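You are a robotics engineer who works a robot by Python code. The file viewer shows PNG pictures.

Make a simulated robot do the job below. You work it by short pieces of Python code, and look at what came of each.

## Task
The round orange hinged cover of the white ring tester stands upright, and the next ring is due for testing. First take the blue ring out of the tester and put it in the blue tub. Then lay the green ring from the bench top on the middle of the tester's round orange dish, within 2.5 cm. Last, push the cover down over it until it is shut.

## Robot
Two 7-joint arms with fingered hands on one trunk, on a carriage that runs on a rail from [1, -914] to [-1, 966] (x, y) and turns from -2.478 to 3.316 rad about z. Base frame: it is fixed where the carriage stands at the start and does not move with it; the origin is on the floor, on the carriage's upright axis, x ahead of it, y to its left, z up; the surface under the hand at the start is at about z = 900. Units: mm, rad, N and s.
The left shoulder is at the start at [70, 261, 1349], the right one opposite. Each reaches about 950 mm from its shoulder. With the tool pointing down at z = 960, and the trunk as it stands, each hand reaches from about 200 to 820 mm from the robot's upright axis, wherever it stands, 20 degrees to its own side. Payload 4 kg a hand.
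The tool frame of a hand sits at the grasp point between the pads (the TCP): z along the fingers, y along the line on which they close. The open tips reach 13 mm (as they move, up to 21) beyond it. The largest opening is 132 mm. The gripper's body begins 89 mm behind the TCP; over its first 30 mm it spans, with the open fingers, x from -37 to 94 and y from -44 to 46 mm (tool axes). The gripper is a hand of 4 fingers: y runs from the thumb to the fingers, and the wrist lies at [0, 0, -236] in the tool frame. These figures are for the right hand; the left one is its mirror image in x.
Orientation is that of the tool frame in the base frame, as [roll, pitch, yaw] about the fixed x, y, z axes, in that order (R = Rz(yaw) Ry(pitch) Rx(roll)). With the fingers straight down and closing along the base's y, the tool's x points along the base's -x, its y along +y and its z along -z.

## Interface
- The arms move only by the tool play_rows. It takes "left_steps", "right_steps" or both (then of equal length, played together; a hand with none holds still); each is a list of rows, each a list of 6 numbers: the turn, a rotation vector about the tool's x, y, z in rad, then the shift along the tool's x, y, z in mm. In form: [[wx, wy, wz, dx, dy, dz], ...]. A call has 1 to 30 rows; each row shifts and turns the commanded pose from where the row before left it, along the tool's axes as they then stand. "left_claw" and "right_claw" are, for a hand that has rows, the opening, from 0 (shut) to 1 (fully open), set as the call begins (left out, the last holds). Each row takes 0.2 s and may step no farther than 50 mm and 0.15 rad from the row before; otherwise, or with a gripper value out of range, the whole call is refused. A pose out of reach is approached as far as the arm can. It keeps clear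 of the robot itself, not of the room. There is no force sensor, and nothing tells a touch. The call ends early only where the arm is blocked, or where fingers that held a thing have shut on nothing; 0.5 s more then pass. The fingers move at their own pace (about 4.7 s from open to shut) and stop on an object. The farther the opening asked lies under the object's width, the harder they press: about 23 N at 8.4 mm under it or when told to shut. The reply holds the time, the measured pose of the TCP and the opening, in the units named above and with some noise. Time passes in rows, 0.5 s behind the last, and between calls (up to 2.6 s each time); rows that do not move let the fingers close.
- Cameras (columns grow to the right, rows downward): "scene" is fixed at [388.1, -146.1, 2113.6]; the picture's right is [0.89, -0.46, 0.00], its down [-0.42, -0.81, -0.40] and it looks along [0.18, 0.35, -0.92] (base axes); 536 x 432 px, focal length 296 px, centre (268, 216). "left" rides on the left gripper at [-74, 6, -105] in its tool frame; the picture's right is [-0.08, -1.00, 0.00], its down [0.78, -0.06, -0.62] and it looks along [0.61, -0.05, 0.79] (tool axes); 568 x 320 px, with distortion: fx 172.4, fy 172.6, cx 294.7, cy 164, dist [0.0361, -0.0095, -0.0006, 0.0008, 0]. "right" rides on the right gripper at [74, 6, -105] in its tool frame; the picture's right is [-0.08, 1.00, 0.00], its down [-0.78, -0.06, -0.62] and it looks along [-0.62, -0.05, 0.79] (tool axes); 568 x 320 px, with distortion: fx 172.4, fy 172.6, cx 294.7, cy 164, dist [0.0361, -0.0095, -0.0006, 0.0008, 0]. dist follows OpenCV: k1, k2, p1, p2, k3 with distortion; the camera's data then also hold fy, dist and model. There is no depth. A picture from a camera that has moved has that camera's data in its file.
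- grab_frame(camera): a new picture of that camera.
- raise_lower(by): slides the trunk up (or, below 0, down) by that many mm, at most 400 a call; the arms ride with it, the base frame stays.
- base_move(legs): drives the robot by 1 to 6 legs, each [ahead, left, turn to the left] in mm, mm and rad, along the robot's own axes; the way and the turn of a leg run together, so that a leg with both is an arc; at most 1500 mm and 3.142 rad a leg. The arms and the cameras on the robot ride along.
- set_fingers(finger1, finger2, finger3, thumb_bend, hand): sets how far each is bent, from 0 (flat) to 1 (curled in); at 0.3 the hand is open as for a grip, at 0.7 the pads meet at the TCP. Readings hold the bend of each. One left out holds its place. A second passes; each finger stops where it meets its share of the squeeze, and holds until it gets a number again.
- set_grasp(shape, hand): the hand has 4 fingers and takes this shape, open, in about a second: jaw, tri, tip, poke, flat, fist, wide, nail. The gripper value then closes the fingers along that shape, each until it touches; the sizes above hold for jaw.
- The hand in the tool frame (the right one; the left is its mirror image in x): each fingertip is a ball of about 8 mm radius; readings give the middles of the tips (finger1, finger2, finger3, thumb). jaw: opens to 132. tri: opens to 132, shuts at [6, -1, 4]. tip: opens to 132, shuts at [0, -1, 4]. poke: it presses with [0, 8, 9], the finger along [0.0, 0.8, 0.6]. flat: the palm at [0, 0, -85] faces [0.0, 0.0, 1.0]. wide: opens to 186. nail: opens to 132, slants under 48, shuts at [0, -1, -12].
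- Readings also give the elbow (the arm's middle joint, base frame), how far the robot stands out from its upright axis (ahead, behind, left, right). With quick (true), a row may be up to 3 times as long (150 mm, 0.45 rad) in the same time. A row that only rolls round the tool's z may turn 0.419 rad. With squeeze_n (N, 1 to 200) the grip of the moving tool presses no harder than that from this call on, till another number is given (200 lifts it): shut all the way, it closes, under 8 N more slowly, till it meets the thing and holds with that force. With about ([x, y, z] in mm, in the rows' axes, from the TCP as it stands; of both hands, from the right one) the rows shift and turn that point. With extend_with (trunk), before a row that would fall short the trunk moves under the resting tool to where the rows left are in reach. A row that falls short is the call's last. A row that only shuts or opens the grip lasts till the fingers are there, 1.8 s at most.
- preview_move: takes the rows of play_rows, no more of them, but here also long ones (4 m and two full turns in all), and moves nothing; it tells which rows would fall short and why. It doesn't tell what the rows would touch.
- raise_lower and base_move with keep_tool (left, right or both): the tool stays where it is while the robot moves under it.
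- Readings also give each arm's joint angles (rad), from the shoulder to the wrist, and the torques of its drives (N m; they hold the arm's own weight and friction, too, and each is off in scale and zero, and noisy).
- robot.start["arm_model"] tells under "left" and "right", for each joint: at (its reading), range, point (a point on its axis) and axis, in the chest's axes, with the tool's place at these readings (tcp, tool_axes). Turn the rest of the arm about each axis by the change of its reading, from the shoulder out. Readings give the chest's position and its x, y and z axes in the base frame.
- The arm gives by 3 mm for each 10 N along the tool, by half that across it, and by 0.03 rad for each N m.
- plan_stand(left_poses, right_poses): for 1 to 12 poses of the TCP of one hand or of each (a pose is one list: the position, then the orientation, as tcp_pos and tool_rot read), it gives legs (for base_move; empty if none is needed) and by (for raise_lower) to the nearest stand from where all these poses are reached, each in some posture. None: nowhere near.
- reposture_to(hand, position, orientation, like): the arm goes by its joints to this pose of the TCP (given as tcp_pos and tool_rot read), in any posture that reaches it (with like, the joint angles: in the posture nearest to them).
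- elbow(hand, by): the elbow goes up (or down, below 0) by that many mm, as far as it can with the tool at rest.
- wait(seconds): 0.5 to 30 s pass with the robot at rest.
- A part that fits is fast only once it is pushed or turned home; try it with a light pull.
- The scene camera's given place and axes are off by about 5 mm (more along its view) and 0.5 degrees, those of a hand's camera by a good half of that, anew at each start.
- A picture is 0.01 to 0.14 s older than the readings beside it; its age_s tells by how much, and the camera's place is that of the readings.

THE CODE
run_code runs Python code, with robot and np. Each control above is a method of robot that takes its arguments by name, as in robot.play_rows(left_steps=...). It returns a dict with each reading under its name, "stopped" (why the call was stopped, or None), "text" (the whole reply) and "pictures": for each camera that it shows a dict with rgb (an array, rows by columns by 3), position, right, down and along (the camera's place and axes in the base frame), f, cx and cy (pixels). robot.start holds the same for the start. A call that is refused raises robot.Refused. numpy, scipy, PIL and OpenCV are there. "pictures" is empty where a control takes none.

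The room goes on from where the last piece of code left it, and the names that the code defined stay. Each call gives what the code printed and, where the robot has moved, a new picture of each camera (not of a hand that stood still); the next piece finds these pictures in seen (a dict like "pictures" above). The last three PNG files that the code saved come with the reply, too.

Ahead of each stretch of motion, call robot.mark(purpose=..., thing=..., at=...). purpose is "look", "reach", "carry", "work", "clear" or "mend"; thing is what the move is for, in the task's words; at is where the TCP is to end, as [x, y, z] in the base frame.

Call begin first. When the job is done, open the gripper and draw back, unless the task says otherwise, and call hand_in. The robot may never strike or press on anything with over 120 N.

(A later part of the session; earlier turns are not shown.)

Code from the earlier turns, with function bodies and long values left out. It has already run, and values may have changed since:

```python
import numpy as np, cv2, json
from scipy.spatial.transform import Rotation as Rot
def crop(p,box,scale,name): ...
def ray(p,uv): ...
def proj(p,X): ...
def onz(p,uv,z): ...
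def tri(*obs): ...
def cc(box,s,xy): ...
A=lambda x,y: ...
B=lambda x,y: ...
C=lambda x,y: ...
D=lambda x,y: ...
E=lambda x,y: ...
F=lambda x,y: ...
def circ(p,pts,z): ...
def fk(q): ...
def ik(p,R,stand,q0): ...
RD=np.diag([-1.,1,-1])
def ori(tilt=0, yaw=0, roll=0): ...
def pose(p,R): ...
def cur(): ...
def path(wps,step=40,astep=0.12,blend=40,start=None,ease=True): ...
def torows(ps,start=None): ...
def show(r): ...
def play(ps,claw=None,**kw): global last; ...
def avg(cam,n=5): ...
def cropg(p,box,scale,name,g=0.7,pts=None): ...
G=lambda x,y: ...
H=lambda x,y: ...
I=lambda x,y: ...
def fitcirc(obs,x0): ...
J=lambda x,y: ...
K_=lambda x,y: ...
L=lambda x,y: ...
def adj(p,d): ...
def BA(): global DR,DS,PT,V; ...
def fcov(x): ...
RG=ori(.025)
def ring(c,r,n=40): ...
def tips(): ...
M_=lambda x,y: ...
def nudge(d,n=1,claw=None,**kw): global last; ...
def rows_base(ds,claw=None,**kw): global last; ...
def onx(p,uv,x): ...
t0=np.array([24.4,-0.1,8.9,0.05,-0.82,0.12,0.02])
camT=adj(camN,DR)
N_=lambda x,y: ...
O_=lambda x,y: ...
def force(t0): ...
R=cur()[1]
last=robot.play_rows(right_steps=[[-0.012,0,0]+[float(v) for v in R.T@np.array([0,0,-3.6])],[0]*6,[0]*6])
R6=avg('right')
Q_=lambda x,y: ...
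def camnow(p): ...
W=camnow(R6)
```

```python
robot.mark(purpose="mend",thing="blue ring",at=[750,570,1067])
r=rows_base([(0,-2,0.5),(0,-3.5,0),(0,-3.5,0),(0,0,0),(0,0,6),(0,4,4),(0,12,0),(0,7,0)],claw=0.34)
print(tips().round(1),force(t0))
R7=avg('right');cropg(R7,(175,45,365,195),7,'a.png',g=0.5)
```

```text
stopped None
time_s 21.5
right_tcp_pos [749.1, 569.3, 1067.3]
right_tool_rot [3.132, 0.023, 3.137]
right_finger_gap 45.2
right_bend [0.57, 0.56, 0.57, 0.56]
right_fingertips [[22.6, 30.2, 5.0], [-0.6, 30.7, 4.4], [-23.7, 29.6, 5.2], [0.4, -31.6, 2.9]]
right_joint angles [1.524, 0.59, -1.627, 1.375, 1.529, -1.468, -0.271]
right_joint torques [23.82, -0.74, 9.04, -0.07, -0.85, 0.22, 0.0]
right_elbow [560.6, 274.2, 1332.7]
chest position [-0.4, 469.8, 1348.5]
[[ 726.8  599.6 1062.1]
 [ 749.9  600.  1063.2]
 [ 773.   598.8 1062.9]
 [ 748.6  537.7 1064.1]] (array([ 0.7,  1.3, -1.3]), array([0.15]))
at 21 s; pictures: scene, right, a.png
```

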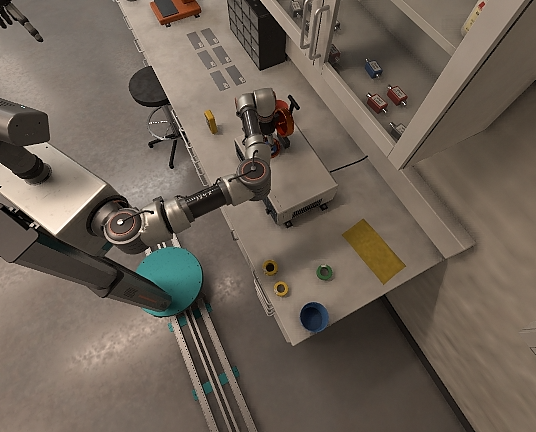

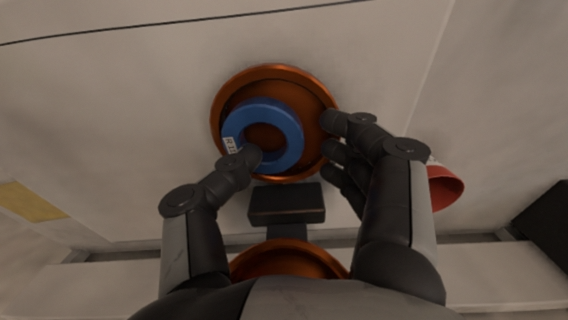

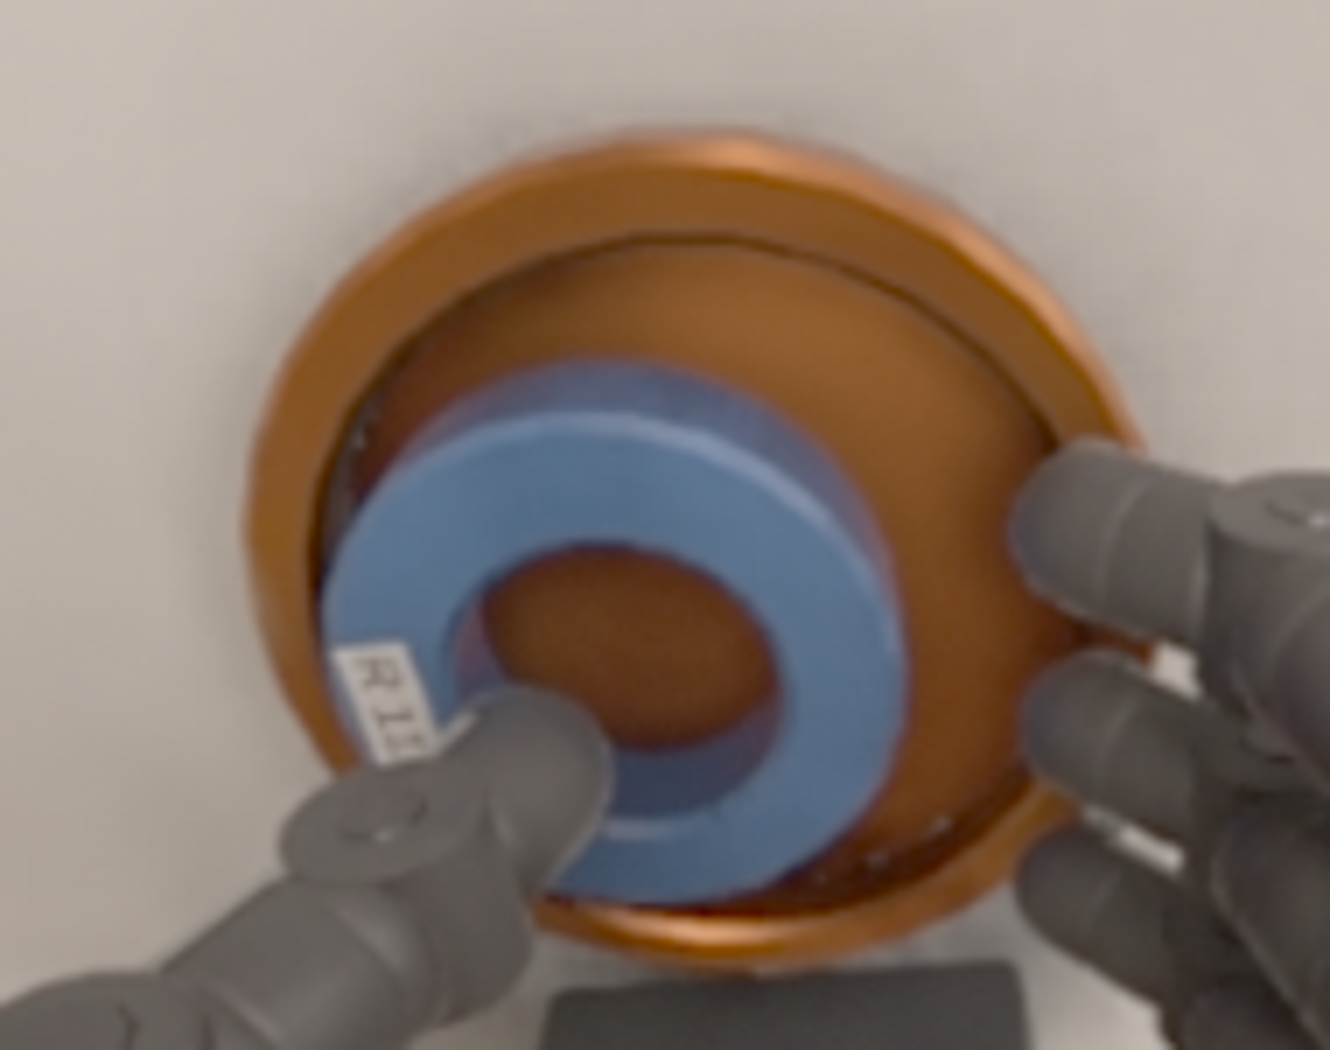

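```python
T_=lambda x,y:cc((175,45),7,(x,y))
W=camnow(R7)
print('ring',circ(W,[T_(323,620),T_(400,465),T_(580,412),T_(790,480),T_(909,690),T_(850,835),T_(670,904)],1048.5))
print('hole',circ(W,[T_(447,650),T_(500,570),T_(600,541),T_(720,578),T_(783,690),T_(740,790),T_(640,822)],1048.5))
print('dish in',circ(W,[T_(308,550),T_(410,345),T_(690,235),T_(950,325),T_(720,916),T_(950,850),T_(1030,770)],1041.5))
```

```text
ring (array([750.4, 544.9]), np.float64(68.7))
hole (array([749.9, 544.5]), np.float64(39.7))
dish in (array([748.3, 555. ]), np.float64(92.0))
at 21 s; pictures: none, as the robot has not moved
```

```python
robot.mark(purpose="reach",thing="blue ring",at=[749.6,570.3,1050])
last=robot.set_fingers(finger1=0.671,finger2=0.634,finger3=0.671,thumb_bend=0.655,hand='right');print(last['right_fingertips'])
r=rows_base([(0.3,1,-7),(0,0,-7),(0,0,-3.5),(0,0,0),(0,0,0)])
print(tips().round(1),force(t0))
R8=avg('right');cropg(R8,(175,45,385,205),6,'a.png',g=0.5)
```

```text
[[22.6, 13.9, 5.5], [-1.0, 20.8, 5.6], [-23.0, 13.9, 5.1], [0.6, -18.4, 2.6]]
stopped None
time_s 23.7
right_tcp_pos [750.6, 570.4, 1048.3]
right_tool_rot [3.132, 0.023, 3.137]
right_finger_gap 23.8
right_bend [0.67, 0.63, 0.67, 0.65]
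right_fingertips [[23.2, 12.3, 5.0], [-1.0, 20.8, 5.6], [-22.6, 13.1, 5.2], [0.6, -18.4, 2.6]]
right_joint angles [1.51, 0.581, -1.655, 1.36, 1.525, -1.429, -0.274]
right_joint torques [24.11, 0.45, 8.91, 0.34, -0.82, 0.12, 0.02]
right_elbow [564.8, 278.3, 1327.2]
chest position [-0.3, 470.4, 1349.5]
[[ 727.6  582.9 1042.9]
 [ 751.8  591.2 1042.9]
 [ 773.4  583.4 1043.7]
 [ 750.   552.  1045.5]] (array([-0.6, -0.9,  0.2]), array([0.25]))
at 24 s; pictures: scene, right, a.png
```

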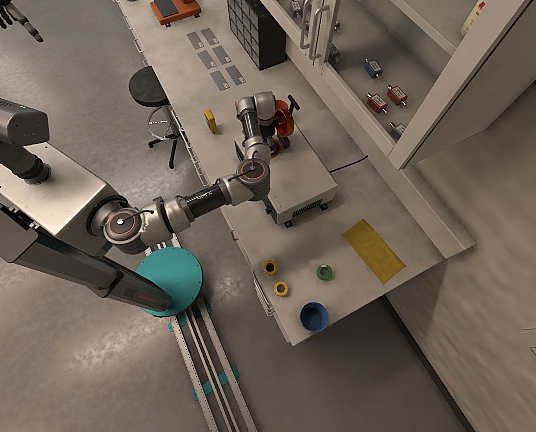

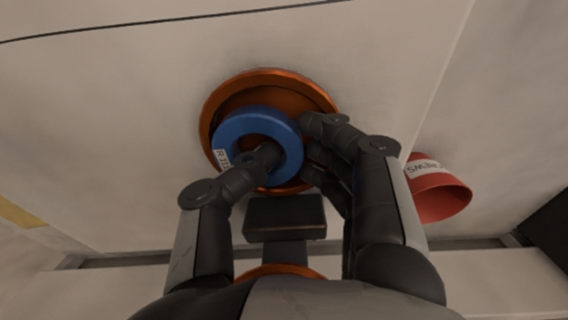

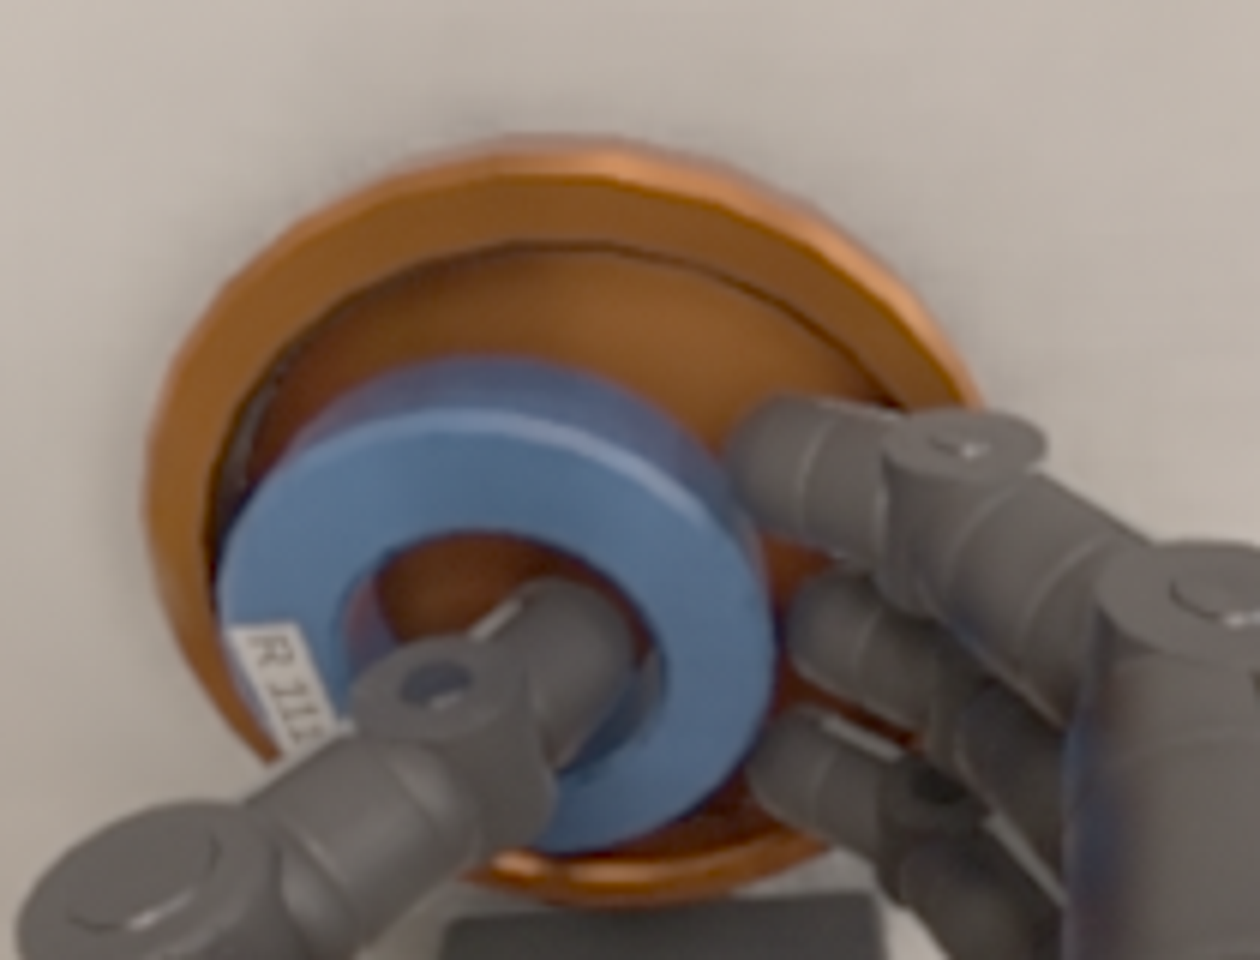

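```python
robot.mark(purpose="reach",thing="blue ring",at=[750.5,570.5,1047])
R=cur()[1]
last=robot.play_rows(right_steps=[[-0.06,0,0]+[float(v) for v in R.T@np.array([0,0,-1.3])]],squeeze_n=15)
last=robot.set_fingers(finger1=0.76,finger2=0.74,finger3=0.76,thumb_bend=0.75,hand='right');show(last)
print(tips().round(1),force(t0))
R8=avg('right');cropg(R8,(175,45,385,205),6,'a.png',g=0.5)
```

```text
stopped None
time_s 25.6
right_tcp_pos [750.7, 568.9, 1048.4]
right_tool_rot [3.079, 0.026, 3.135]
right_finger_gap 16.8
right_bend [0.7, 0.66, 0.71, 0.67]
right_fingertips [[23.3, 7.7, 3.3], [0.2, 15.8, 4.4], [-22.8, 7.7, 2.8], [0.2, -13.5, 4.2]]
right_joint angles [1.496, 0.616, -1.637, 1.396, 1.522, -1.386, -0.274]
right_joint torques [24.26, -0.3, 9.05, 0.09, -0.78, 0.2, 0.02]
right_elbow [560.6, 263.0, 1321.3]
chest position [-0.3, 470.4, 1349.5]
[[ 727.5  576.9 1045. ]
 [ 750.7  584.9 1045. ]
 [ 773.6  576.6 1046.7]
 [ 750.5  555.7 1043.4]] (array([ 0.1,  0.4, -0.2]), array([0.02]))
at 26 s; pictures: scene, right, a.png
```

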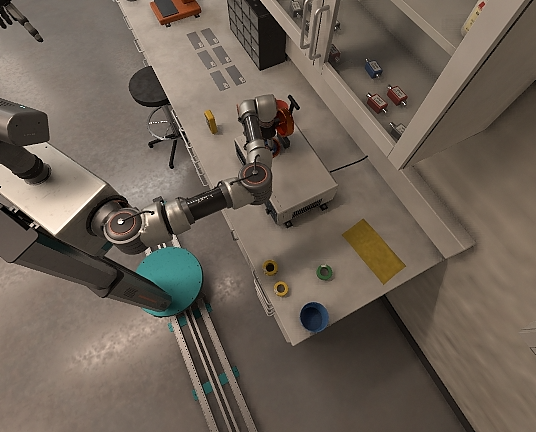

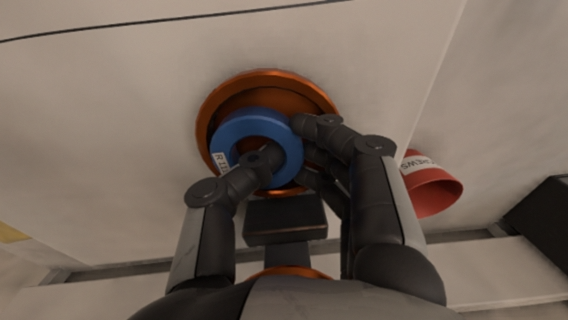

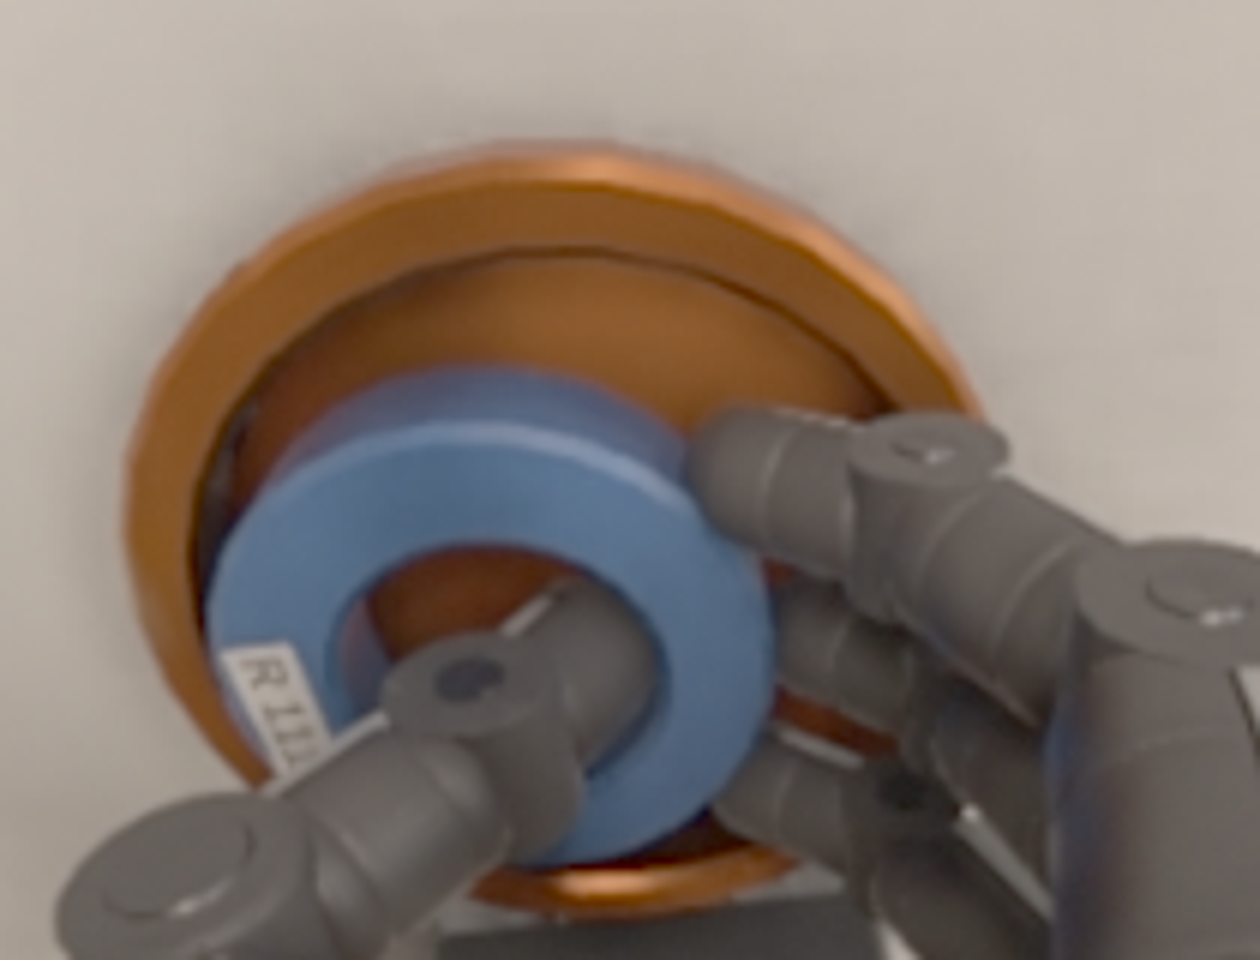

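```python
robot.mark(purpose="carry",thing="blue ring",at=[746,571,1074])
r=rows_base([(0,0.5,3),(0,1,7),(-1.5,0.5,9),(-3,0,7)])
print(tips().round(1),force(t0))
R9=avg('right');cropg(R9,(175,45,385,205),6,'a.png',g=0.5)
```

```text
stopped None
time_s 26.8
right_tcp_pos [744.7, 572.0, 1073.5]
right_tool_rot [3.076, 0.026, 3.134]
right_finger_gap 16.9
right_bend [0.71, 0.66, 0.71, 0.68]
right_fingertips [[23.3, 7.7, 3.3], [0.1, 15.2, 4.3], [-23.1, 6.1, 3.1], [0.1, -14.8, 3.5]]
right_joint angles [1.527, 0.627, -1.614, 1.428, 1.536, -1.426, -0.255]
right_joint torques [25.39, -0.41, 10.0, -0.06, -0.85, 0.07, -0.01]
right_elbow [561.5, 263.8, 1333.1]
chest position [-0.2, 470.2, 1349.5]
[[ 721.5  580.1 1070.1]
 [ 744.8  587.4 1070.2]
 [ 767.9  578.1 1071.4]
 [ 744.6  557.5 1069. ]] (array([0. , 0.5, 1.7]), array([0.24]))
at 27 s; pictures: scene, right, a.png
```

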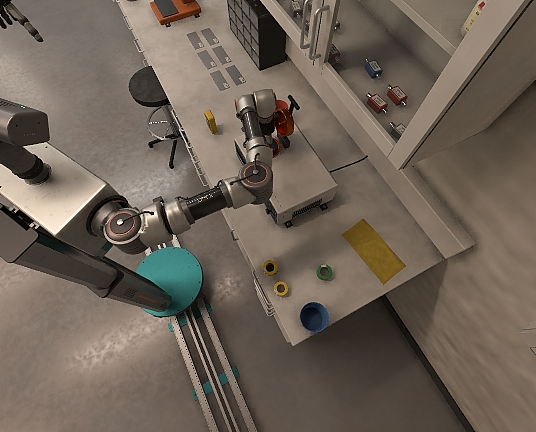

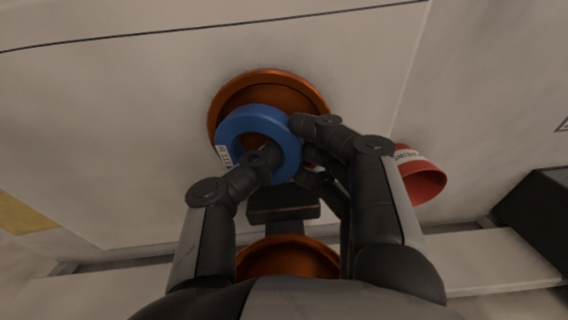

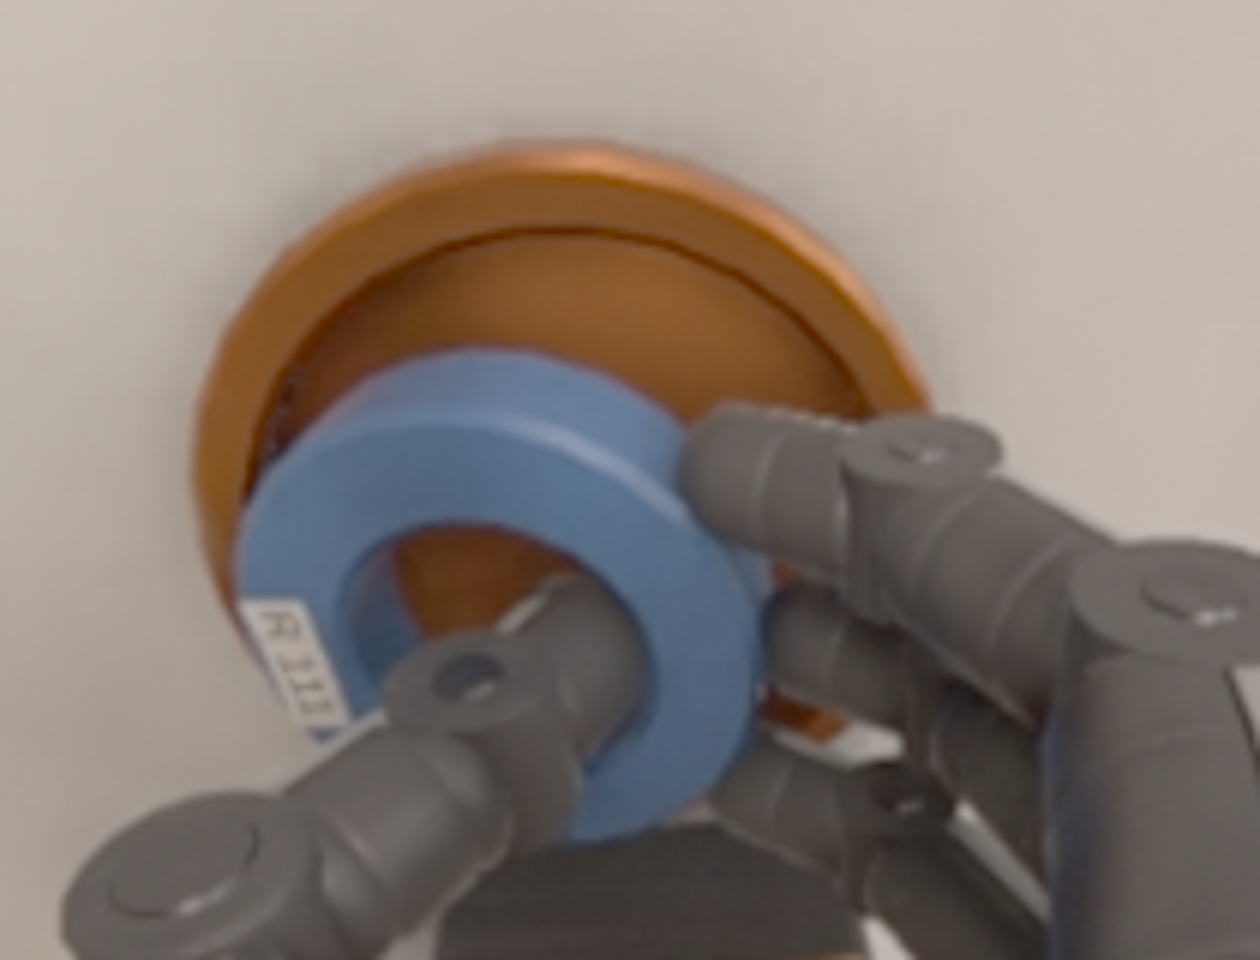

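```python
x=robot.grab_frame(camera='right');print(x['text'][:300])
R10=avg('right');cropg(R10,(175,45,385,205),6,'a.png',g=0.5)
def lab(p):
    a=np.asarray(p['rgb'],float)[140:172,205:240];m=(a.min(2)>105);ys,xs=np.nonzero(m);return xs.mean()+205,ys.min()+140,m.sum()
print(lab(R9),lab(R10))
```

```text
taken
(np.float64(218.16666666666666), np.int64(146), np.int64(6)) (np.float64(218.125), np.int64(146), np.int64(8))
at 27 s; pictures: a.png
```

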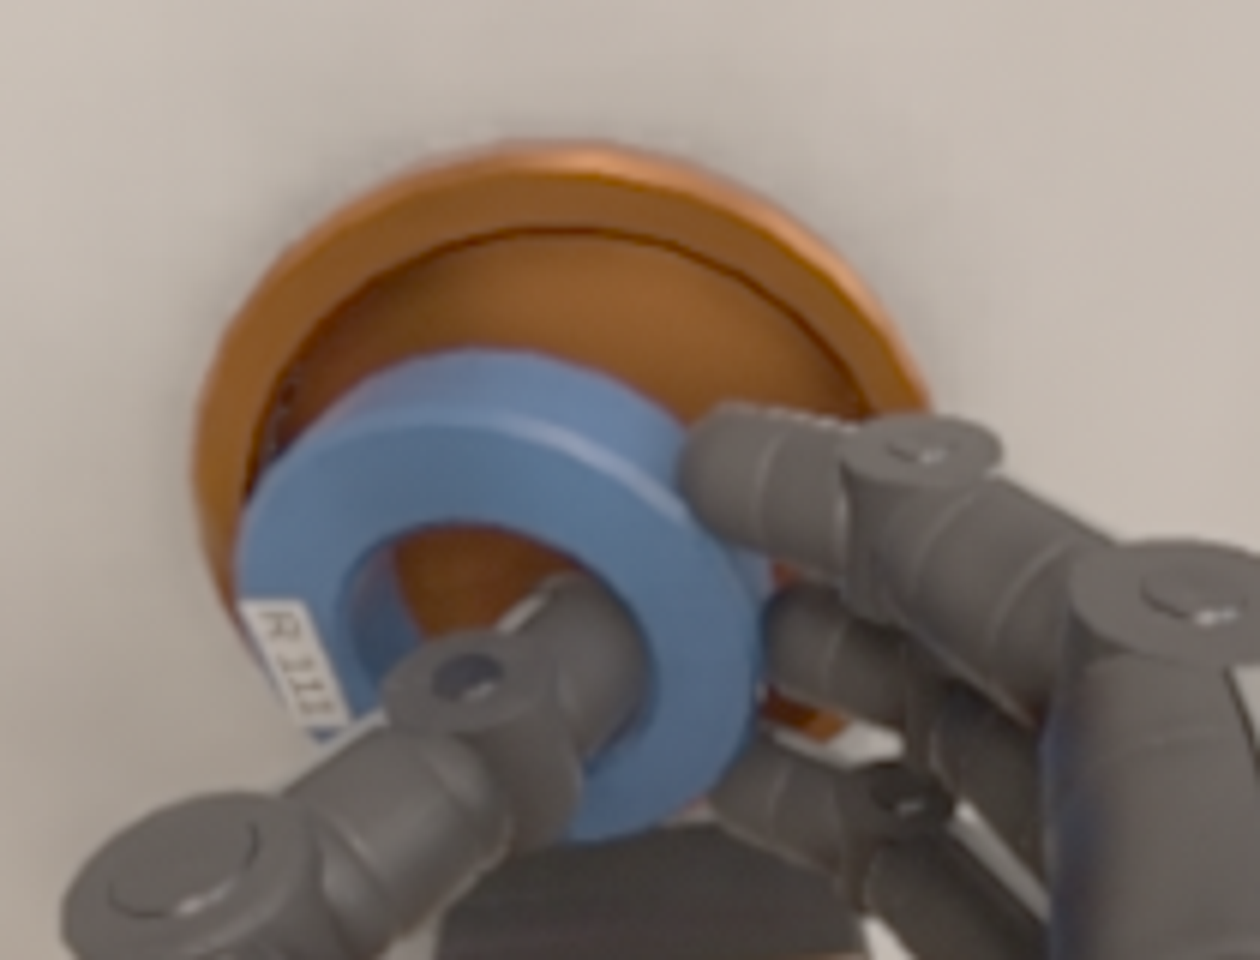

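```python
last=robot.wait(seconds=1.0);show(last)
R11=avg('right')
a=np.asarray(R10['rgb'],np.float32).mean(2)[140:170,212:236];b=np.asarray(R11['rgb'],np.float32).mean(2)[140:170,212:236]
wm=np.eye(2,3,dtype=np.float32);print(cv2.findTransformECC(a,b,wm,cv2.MOTION_TRANSLATION))
U_=lambda x,y:cc((175,45),6,(x,y))
print(onx(camT,U_(255,645),8),onx(camT,U_(272,601),8))
tubS=[L(450,1178),L(475,1115),L(535,1092),L(600,1120),L(625,1185),L(598,1250),L(540,1276),L(475,1245)]
tubR=[C(120,440),C(145,378),C(210,354),C(300,395),C(338,480),C(310,540),C(250,563),C(160,525)]
print('tub',fitcirc([(V['s'],tubS),(V['r0'],tubR)],[580,-140,980,52]))
print('tub bottom',circ(V['s'],[L(458,1175),L(515,1122),L(583,1185),L(525,1255)],902))
gS=[L(547,912),L(597,866),L(646,912),L(597,962)];gR=[C(479,620),C(528,576),C(579,620),C(528,671)]
print('green',circ(V['s'],gS,918),circ(V['r0'],gR,918))
```

```text
stopped None
time_s 27.8
right_tcp_pos [745.1, 572.2, 1073.6]
right_tool_rot [3.076, 0.026, 3.134]
right_finger_gap 16.9
right_bend [0.71, 0.66, 0.71, 0.68]
right_fingertips [[23.3, 7.7, 3.3], [0.1, 15.2, 4.3], [-23.1, 6.1, 3.1], [0.1, -14.8, 3.5]]
right_joint angles [1.527, 0.625, -1.614, 1.426, 1.538, -1.426, -0.257]
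right_joint torques [25.1, -0.32, 9.86, 0.29, -0.93, 0.13, 0.0]
right_elbow [561.5, 263.8, 1333.1]
chest position [-0.0, 470.5, 1349.5]
(0.998729055891489, array([[1.        , 0.        , 0.04036884],
       [0.        , 1.        , 0.0380106 ]], dtype=float32))
[  8.  -53.4  -2.6] [  8.  -54.8   7.4]
tub (array([ 579.3, -139.6,  984.8,   51.5]), np.float64(2.1))
tub bottom (array([ 581.8, -137.5]), np.float64(80.6))
green (array([713.8, -11.2]), np.float64(65.6)) (array([712.9, -10.9]), np.float64(63.1))
at 28 s; pictures: scene
```

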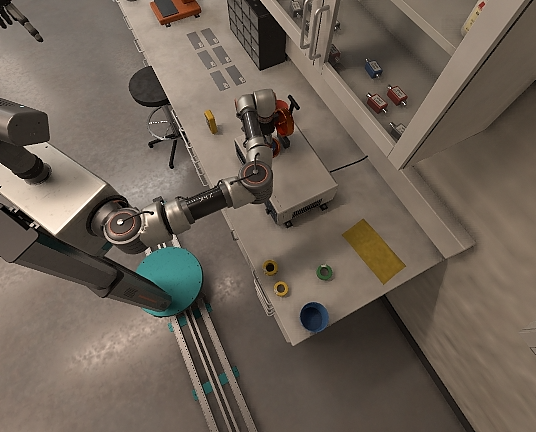

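```python
def seg(a,b,r,n=6): return [(np.array(a)+(np.array(b)-np.array(a))*t,r) for t in np.linspace(0,1,n)]
hm=[]
for x,ty,jy in ((23,11,25),(0,19,31),(-23,11,25)):
    hm+=seg((x,ty,4),(x,jy,-18),9)+seg((x,jy,-18),(x,41,-48),10)
hm+=seg((0,-18,3.5),(0,-30,-19),10)+seg((0,-30,-19),(0,-50,-46),11.5)
a=0.25
for t in np.linspace(0,2*np.pi,24,endpoint=False):
    for h in (0,16): hm.append((np.array([34.5*np.cos(t),-25+34.5*np.sin(t)*np.cos(a)+h*np.sin(a),2-34.5*np.sin(t)*np.sin(a)+h*np.cos(a)]),0))
HP=np.array([h[0] for h in hm]);HR=np.array([h[1] for h in hm])
def clear(p,R,c=(579.5,-139.5),zr=985,rr_=49.5):
    X=p+HP@R.T;rad=np.linalg.norm(X[:,:2]-c,axis=1);P=np.c_[rad,X[:,2]]
    a=np.array([40,902.]);b=np.array([rr_,zr]);t=np.clip((P-a)@(b-a)/((b-a)@(b-a)),0,1)
    d=np.linalg.norm(P-(a+np.outer(t,b-a)),axis=1);d=np.where((X[:,2]<zr)&(rad>a[0]+t*(b[0]-a[0])),-d,d)
    return (d-HR).min()
for roll in (0,-.065,-.15,-.25,-.4):
    R=RD@Rot.from_rotvec([roll,0,0]).as_matrix();best=None
    for dy in range(4,30,2):
        z=1040
        while z>930 and clear(np.array([579.5,-139.5+dy,z-1.]),R)>4: z-=1
        if best is None or z<best[0]: best=(z,dy)
    print(roll,best)
RT=RD@Rot.from_rotvec([-.065,0,0]).as_matrix()
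ps=path([((715,500,1092),RT),((660,220,1088),RT),((580,-119,1045),RT)],step=38,blend=60)
print(len(ps),robot.preview_move(right_steps=torows(ps))['text'])
robot.mark(purpose="carry",thing="blue ring",at=[580,-119,1045])
r=play(ps)
R12=avg('right');cropg(R12,(175,45,385,205),6,'a.png',g=0.5)
```

```text
0 (987, 14)
-0.065 (986, 14)
-0.15 (983, 14)
-0.25 (980, 12)
-0.4 (981, 14)
21 every row is in reach
right fingertips at the last pose, as now bent (base frame): [[560.0, -112.0, 1041.0], [583.0, -105.0, 1040.0], [606.0, -114.0, 1041.0], [583.0, -135.0, 1038.0]]
stopped None
time_s 32.5
right_tcp_pos [582.5, -120.9, 1043.2]
right_tool_rot [3.071, -0.001, -3.138]
right_finger_gap 16.9
right_bend [0.71, 0.66, 0.71, 0.68]
right_fingertips [[23.3, 7.7, 3.3], [0.1, 15.2, 4.3], [-23.1, 6.1, 3.1], [-0.2, -14.3, 4.9]]
right_joint angles [1.524, 1.993, -1.728, 1.648, 1.644, -1.36, -1.429]
right_joint torques [-0.32, 1.4, 10.2, -0.08, -0.89, 0.15, 0.03]
right_elbow [247.0, -88.7, 1351.7]
chest position [-0.2, 470.2, 1348.0]
at 33 s; pictures: scene, right, a.png
```

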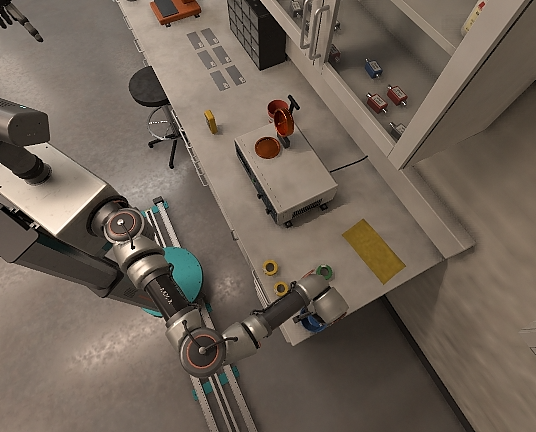

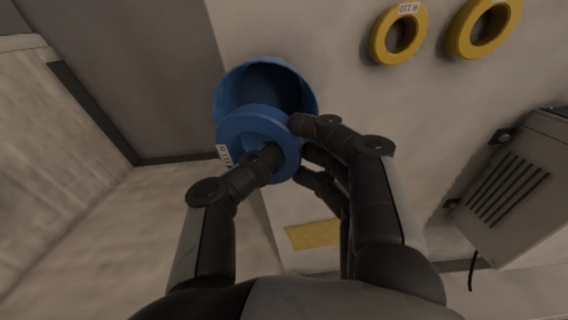

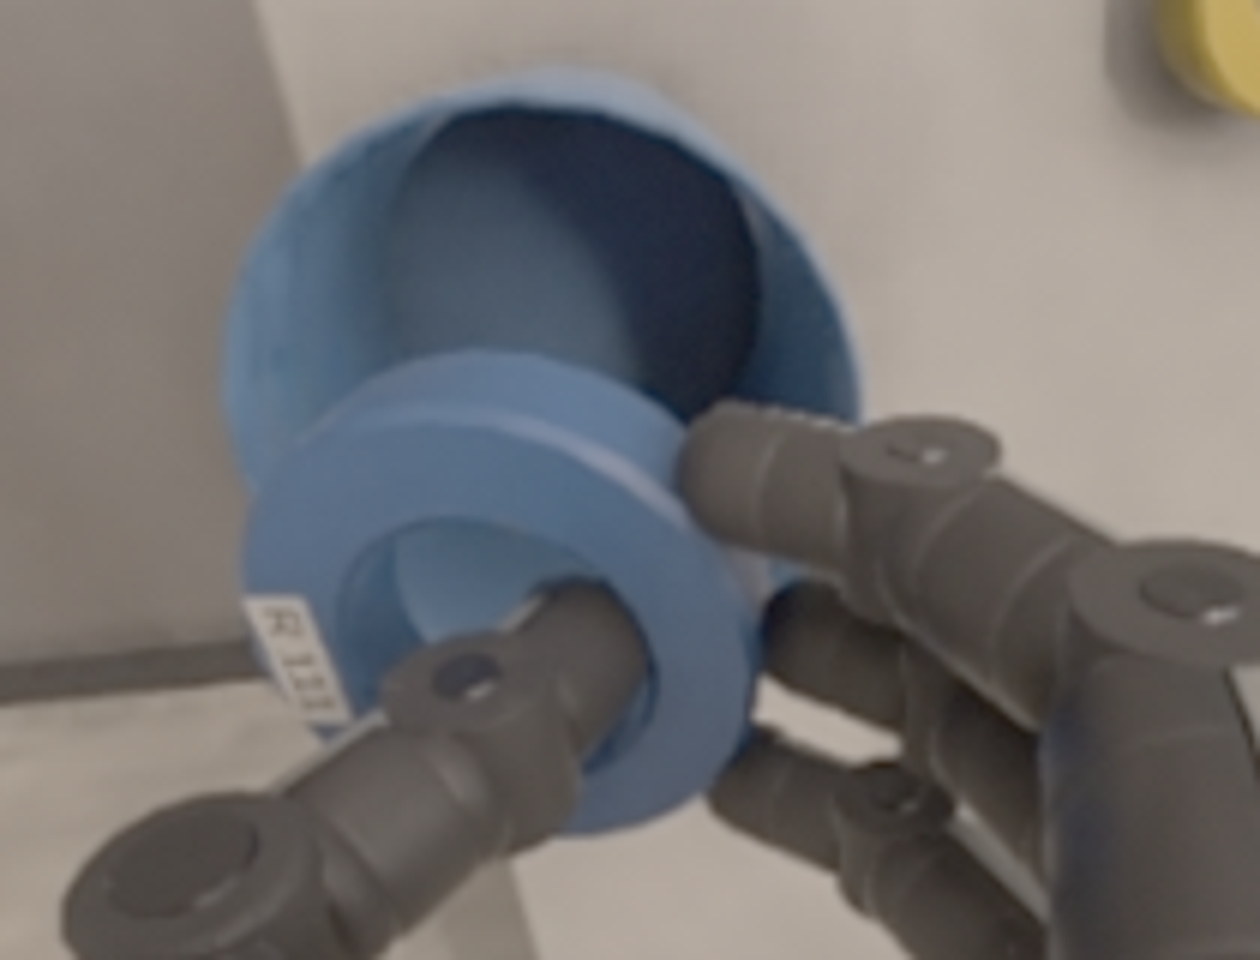

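```python
W=camnow(R12)
tub3=[U_(222,380),U_(250,240),U_(350,135),U_(520,95),U_(700,143),U_(810,255),U_(862,400),U_(245,485),U_(795,585)]
print(fitcirc([(V['s'],tubS),(V['r0'],tubR),(W,tub3)],[580,-140,980,52]))
for z in (980,985,990): print(z,circ(W,tub3,z))
print('bottom',circ(W,[U_(385,270),U_(420,150),U_(762,270),U_(735,380),U_(735,190)],902))
```

```text
(array([ 579.7, -141.2,  982.4,   51.6]), np.float64(2.5))
980 (array([ 580.5, -143.4]), np.float64(104.5))
985 (array([ 578.4, -142.7]), np.float64(101.4))
990 (array([ 576.3, -142. ]), np.float64(98.3))
bottom (array([ 577.8, -141.4]), np.float64(83.6))
at 33 s; pictures: none, as the robot has not moved
```

```python
RT2=RD@Rot.from_rotvec([-.14,0,0]).as_matrix();g=np.array([579.3,-126.5,984.])
print(clear(g,RT2,(579.3,-142.5),983))
robot.mark(purpose="carry",thing="blue ring",at=list(g))
r=play(path([(g,RT2)],step=18))
R13=avg('right');cropg(R13,(165,45,385,215),6,'a.png',g=0.5)
```

```text
3.45830974212366
stopped None
time_s 34.0
right_tcp_pos [580.1, -126.1, 983.4]
right_tool_rot [3.006, 0.003, -3.138]
right_finger_gap 16.9
right_bend [0.71, 0.66, 0.71, 0.68]
right_fingertips [[23.3, 7.7, 3.3], [0.1, 15.2, 4.3], [-23.1, 6.1, 3.1], [-0.2, -14.3, 4.9]]
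right_joint angles [1.532, 1.943, -1.897, 1.532, 1.745, -1.201, -1.539]
right_joint torques [-0.13, 1.05, 9.74, -0.45, -0.78, 0.13, 0.05]
right_elbow [266.9, -89.6, 1344.2]
chest position [-0.2, 470.2, 1348.0]
at 34 s; pictures: scene, right, a.png
```

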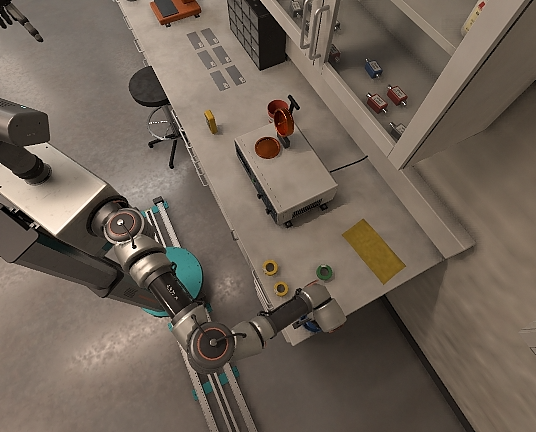

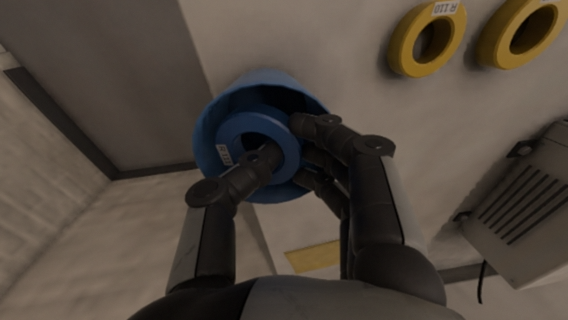

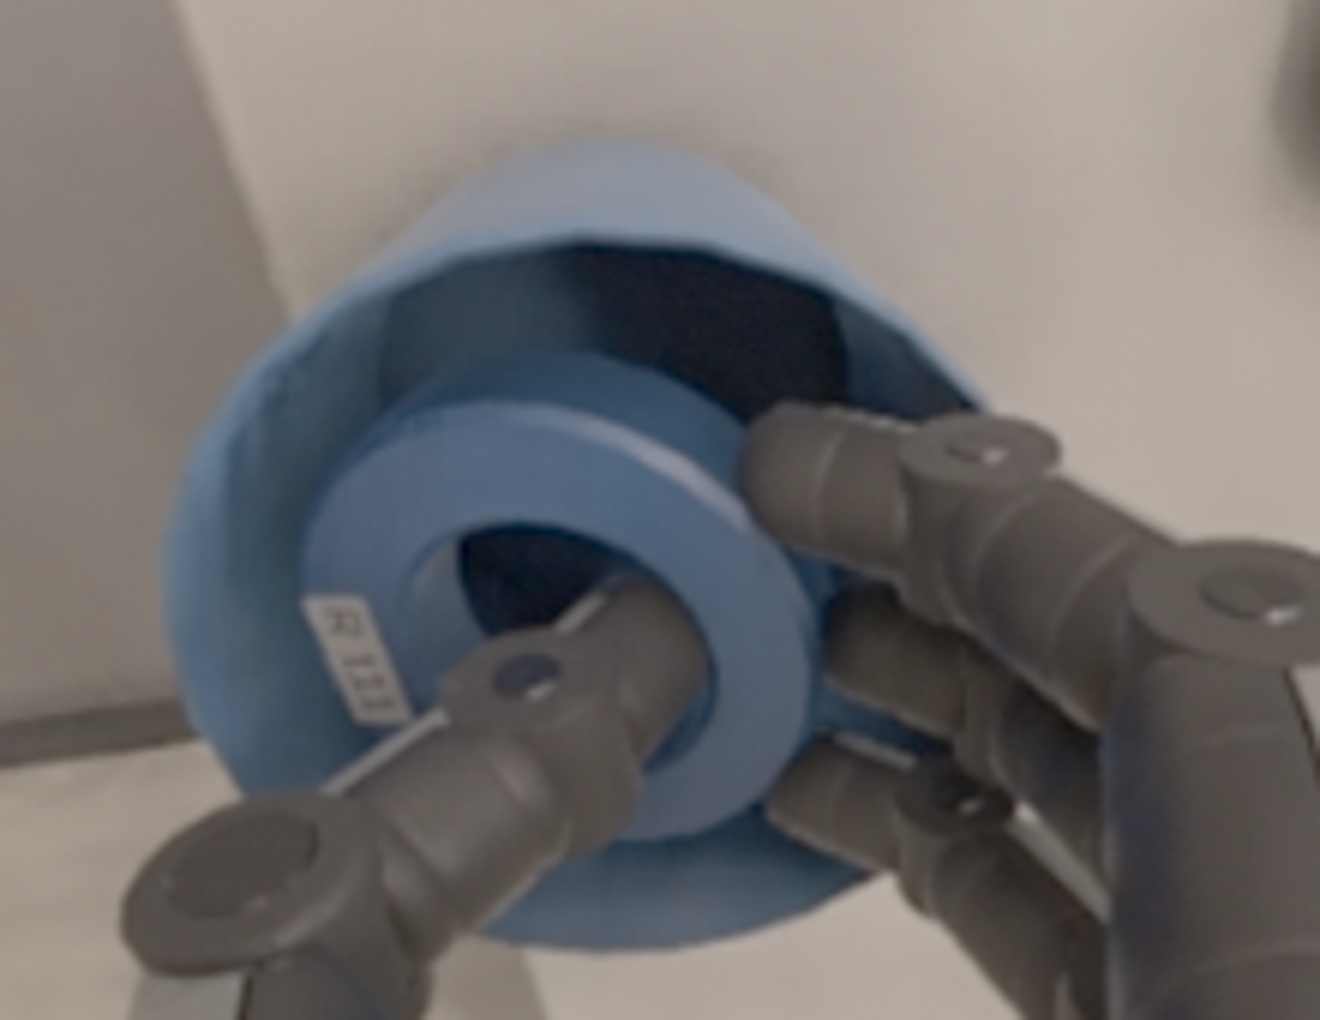

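```python
robot.mark(purpose="clear",thing="blue ring",at=[580,-126,984])
last=robot.set_fingers(finger1=0.69,finger2=0.645,finger3=0.69,thumb_bend=0.61,hand='right');show(last)
R13=avg('right');cropg(R13,(165,45,385,215),6,'a.png',g=0.5)
```

```text
stopped None
time_s 35.2
right_tcp_pos [580.9, -126.5, 985.1]
right_tool_rot [3.009, 0.003, -3.137]
right_finger_gap 33.6
right_bend [0.69, 0.64, 0.69, 0.59]
right_fingertips [[23.3, 9.5, 3.7], [0.4, 18.0, 4.5], [-23.6, 10.0, 5.5], [0.0, -33.2, 6.1]]
right_joint angles [1.531, 1.943, -1.895, 1.534, 1.742, -1.201, -1.538]
right_joint torques [-0.42, 1.19, 8.43, -0.92, -0.64, -0.04, 0.01]
right_elbow [266.9, -89.6, 1344.2]
chest position [-0.6, 470.7, 1348.0]
at 35 s; pictures: scene, right, a.png
```

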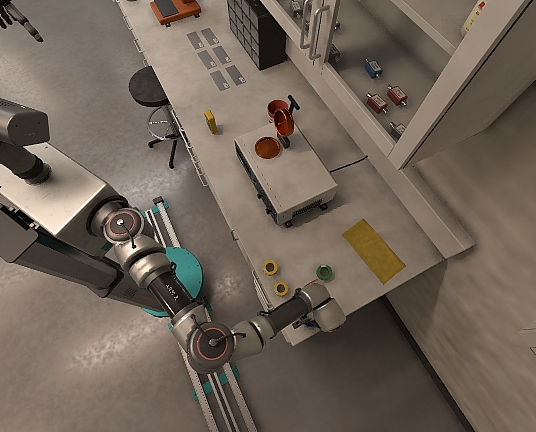

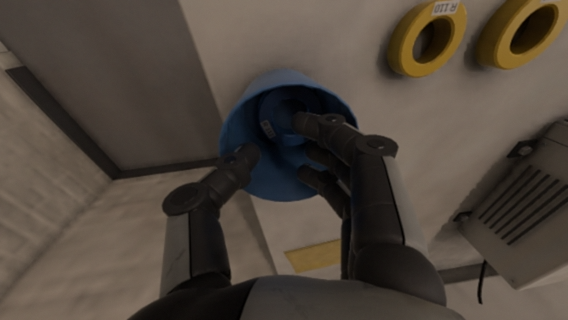

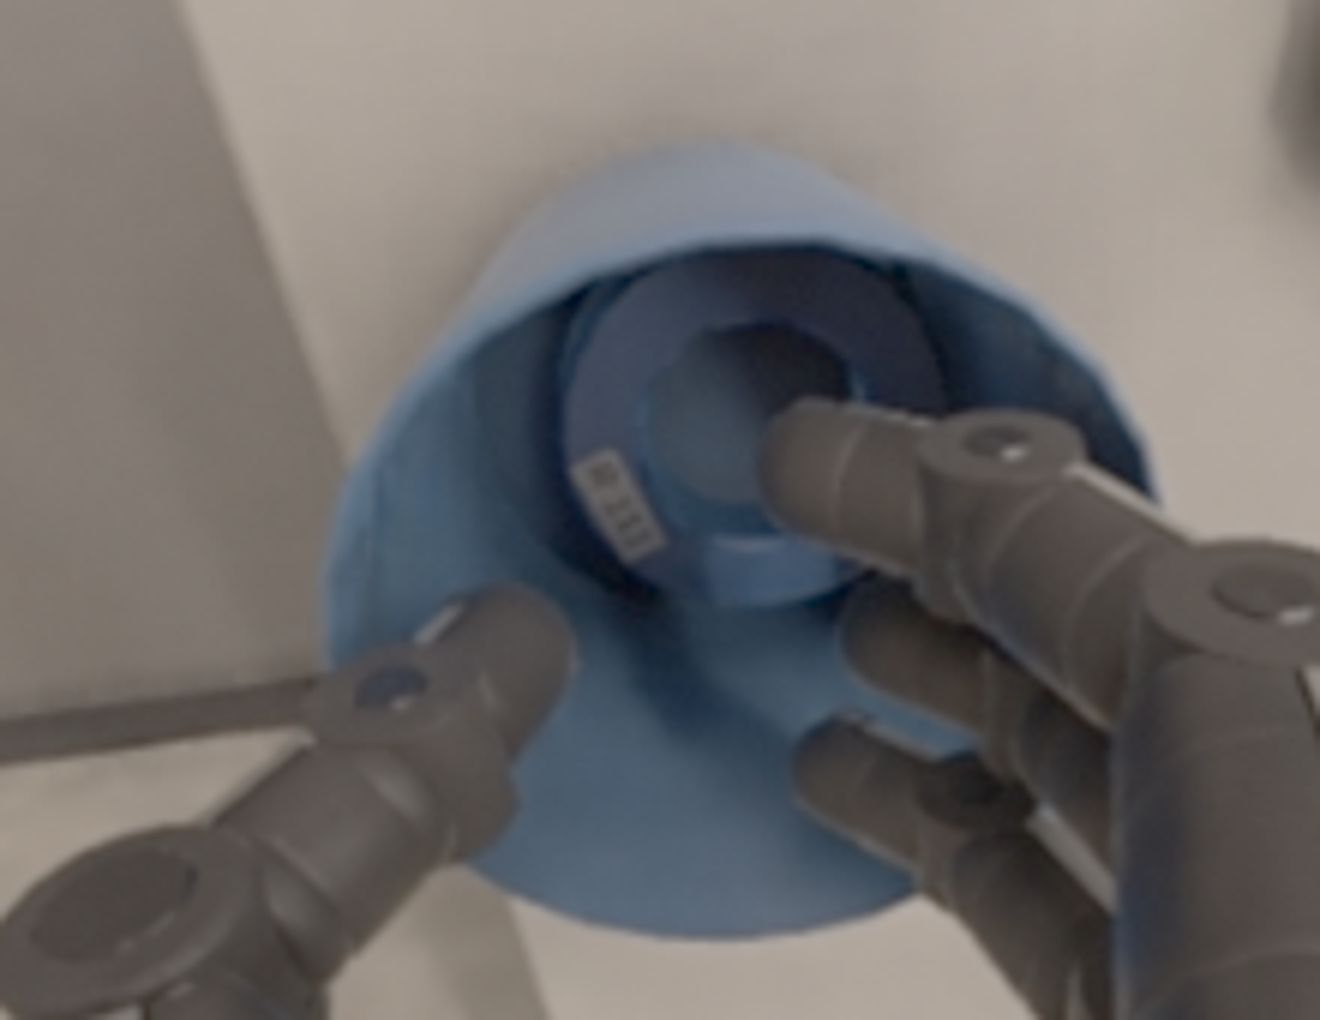

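```python
robot.mark(purpose="clear",thing="blue ring",at=[583,-118,1022])
r=play([(np.array([581,-123,997.]),RT2),(np.array([583,-118,1022.]),RD@Rot.from_rotvec([-.1,0,0]).as_matrix())])
robot.mark(purpose="reach",thing="green ring",at=[708,-12,965])
ps=path([((640,-70,1035),ori(0)),((700,-18,1005),ori(.02)),((708,-12,965),RG)],step=26,blend=30)
r=play(ps,claw=0.66)
R14=avg('right');cropg(R14,(220,60,370,180),8,'a.png',g=0.6)
W14=camnow(R14)
```

```text
stopped None
time_s 36.2
right_tcp_pos [582.4, -118.2, 1021.2]
right_tool_rot [3.037, -0.003, 3.139]
right_finger_gap 26.4
right_bend [0.69, 0.64, 0.69, 0.62]
right_fingertips [[22.9, 10.2, 4.7], [0.1, 18.3, 5.5], [-23.6, 10.0, 5.5], [-0.4, -24.0, 3.9]]
right_joint angles [1.515, 1.977, -1.777, 1.614, 1.691, -1.302, -1.457]
right_joint torques [-0.43, 1.53, 9.36, -0.29, -0.74, 0.15, 0.05]
right_elbow [251.7, -90.5, 1346.9]
chest position [-0.4, 471.2, 1347.0]
stopped None
time_s 38.5
right_tcp_pos [707.7, -11.5, 963.3]
right_tool_rot [3.141, 0.028, 3.136]
right_finger_gap 84.4
right_bend [0.44, 0.44, 0.44, 0.45]
right_fingertips [[22.8, 50.7, 4.9], [0.2, 51.1, 5.2], [-23.0, 51.3, 4.9], [0.2, -53.8, 3.3]]
right_joint angles [1.36, 1.592, -1.785, 1.494, 1.602, -1.121, -1.164]
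right_joint torques [7.79, 4.92, 8.73, -0.6, -0.77, 0.18, 0.04]
right_elbow [390.1, -38.8, 1334.5]
chest position [-0.4, 471.2, 1347.1]
at 39 s; pictures: scene, right, a.png
```

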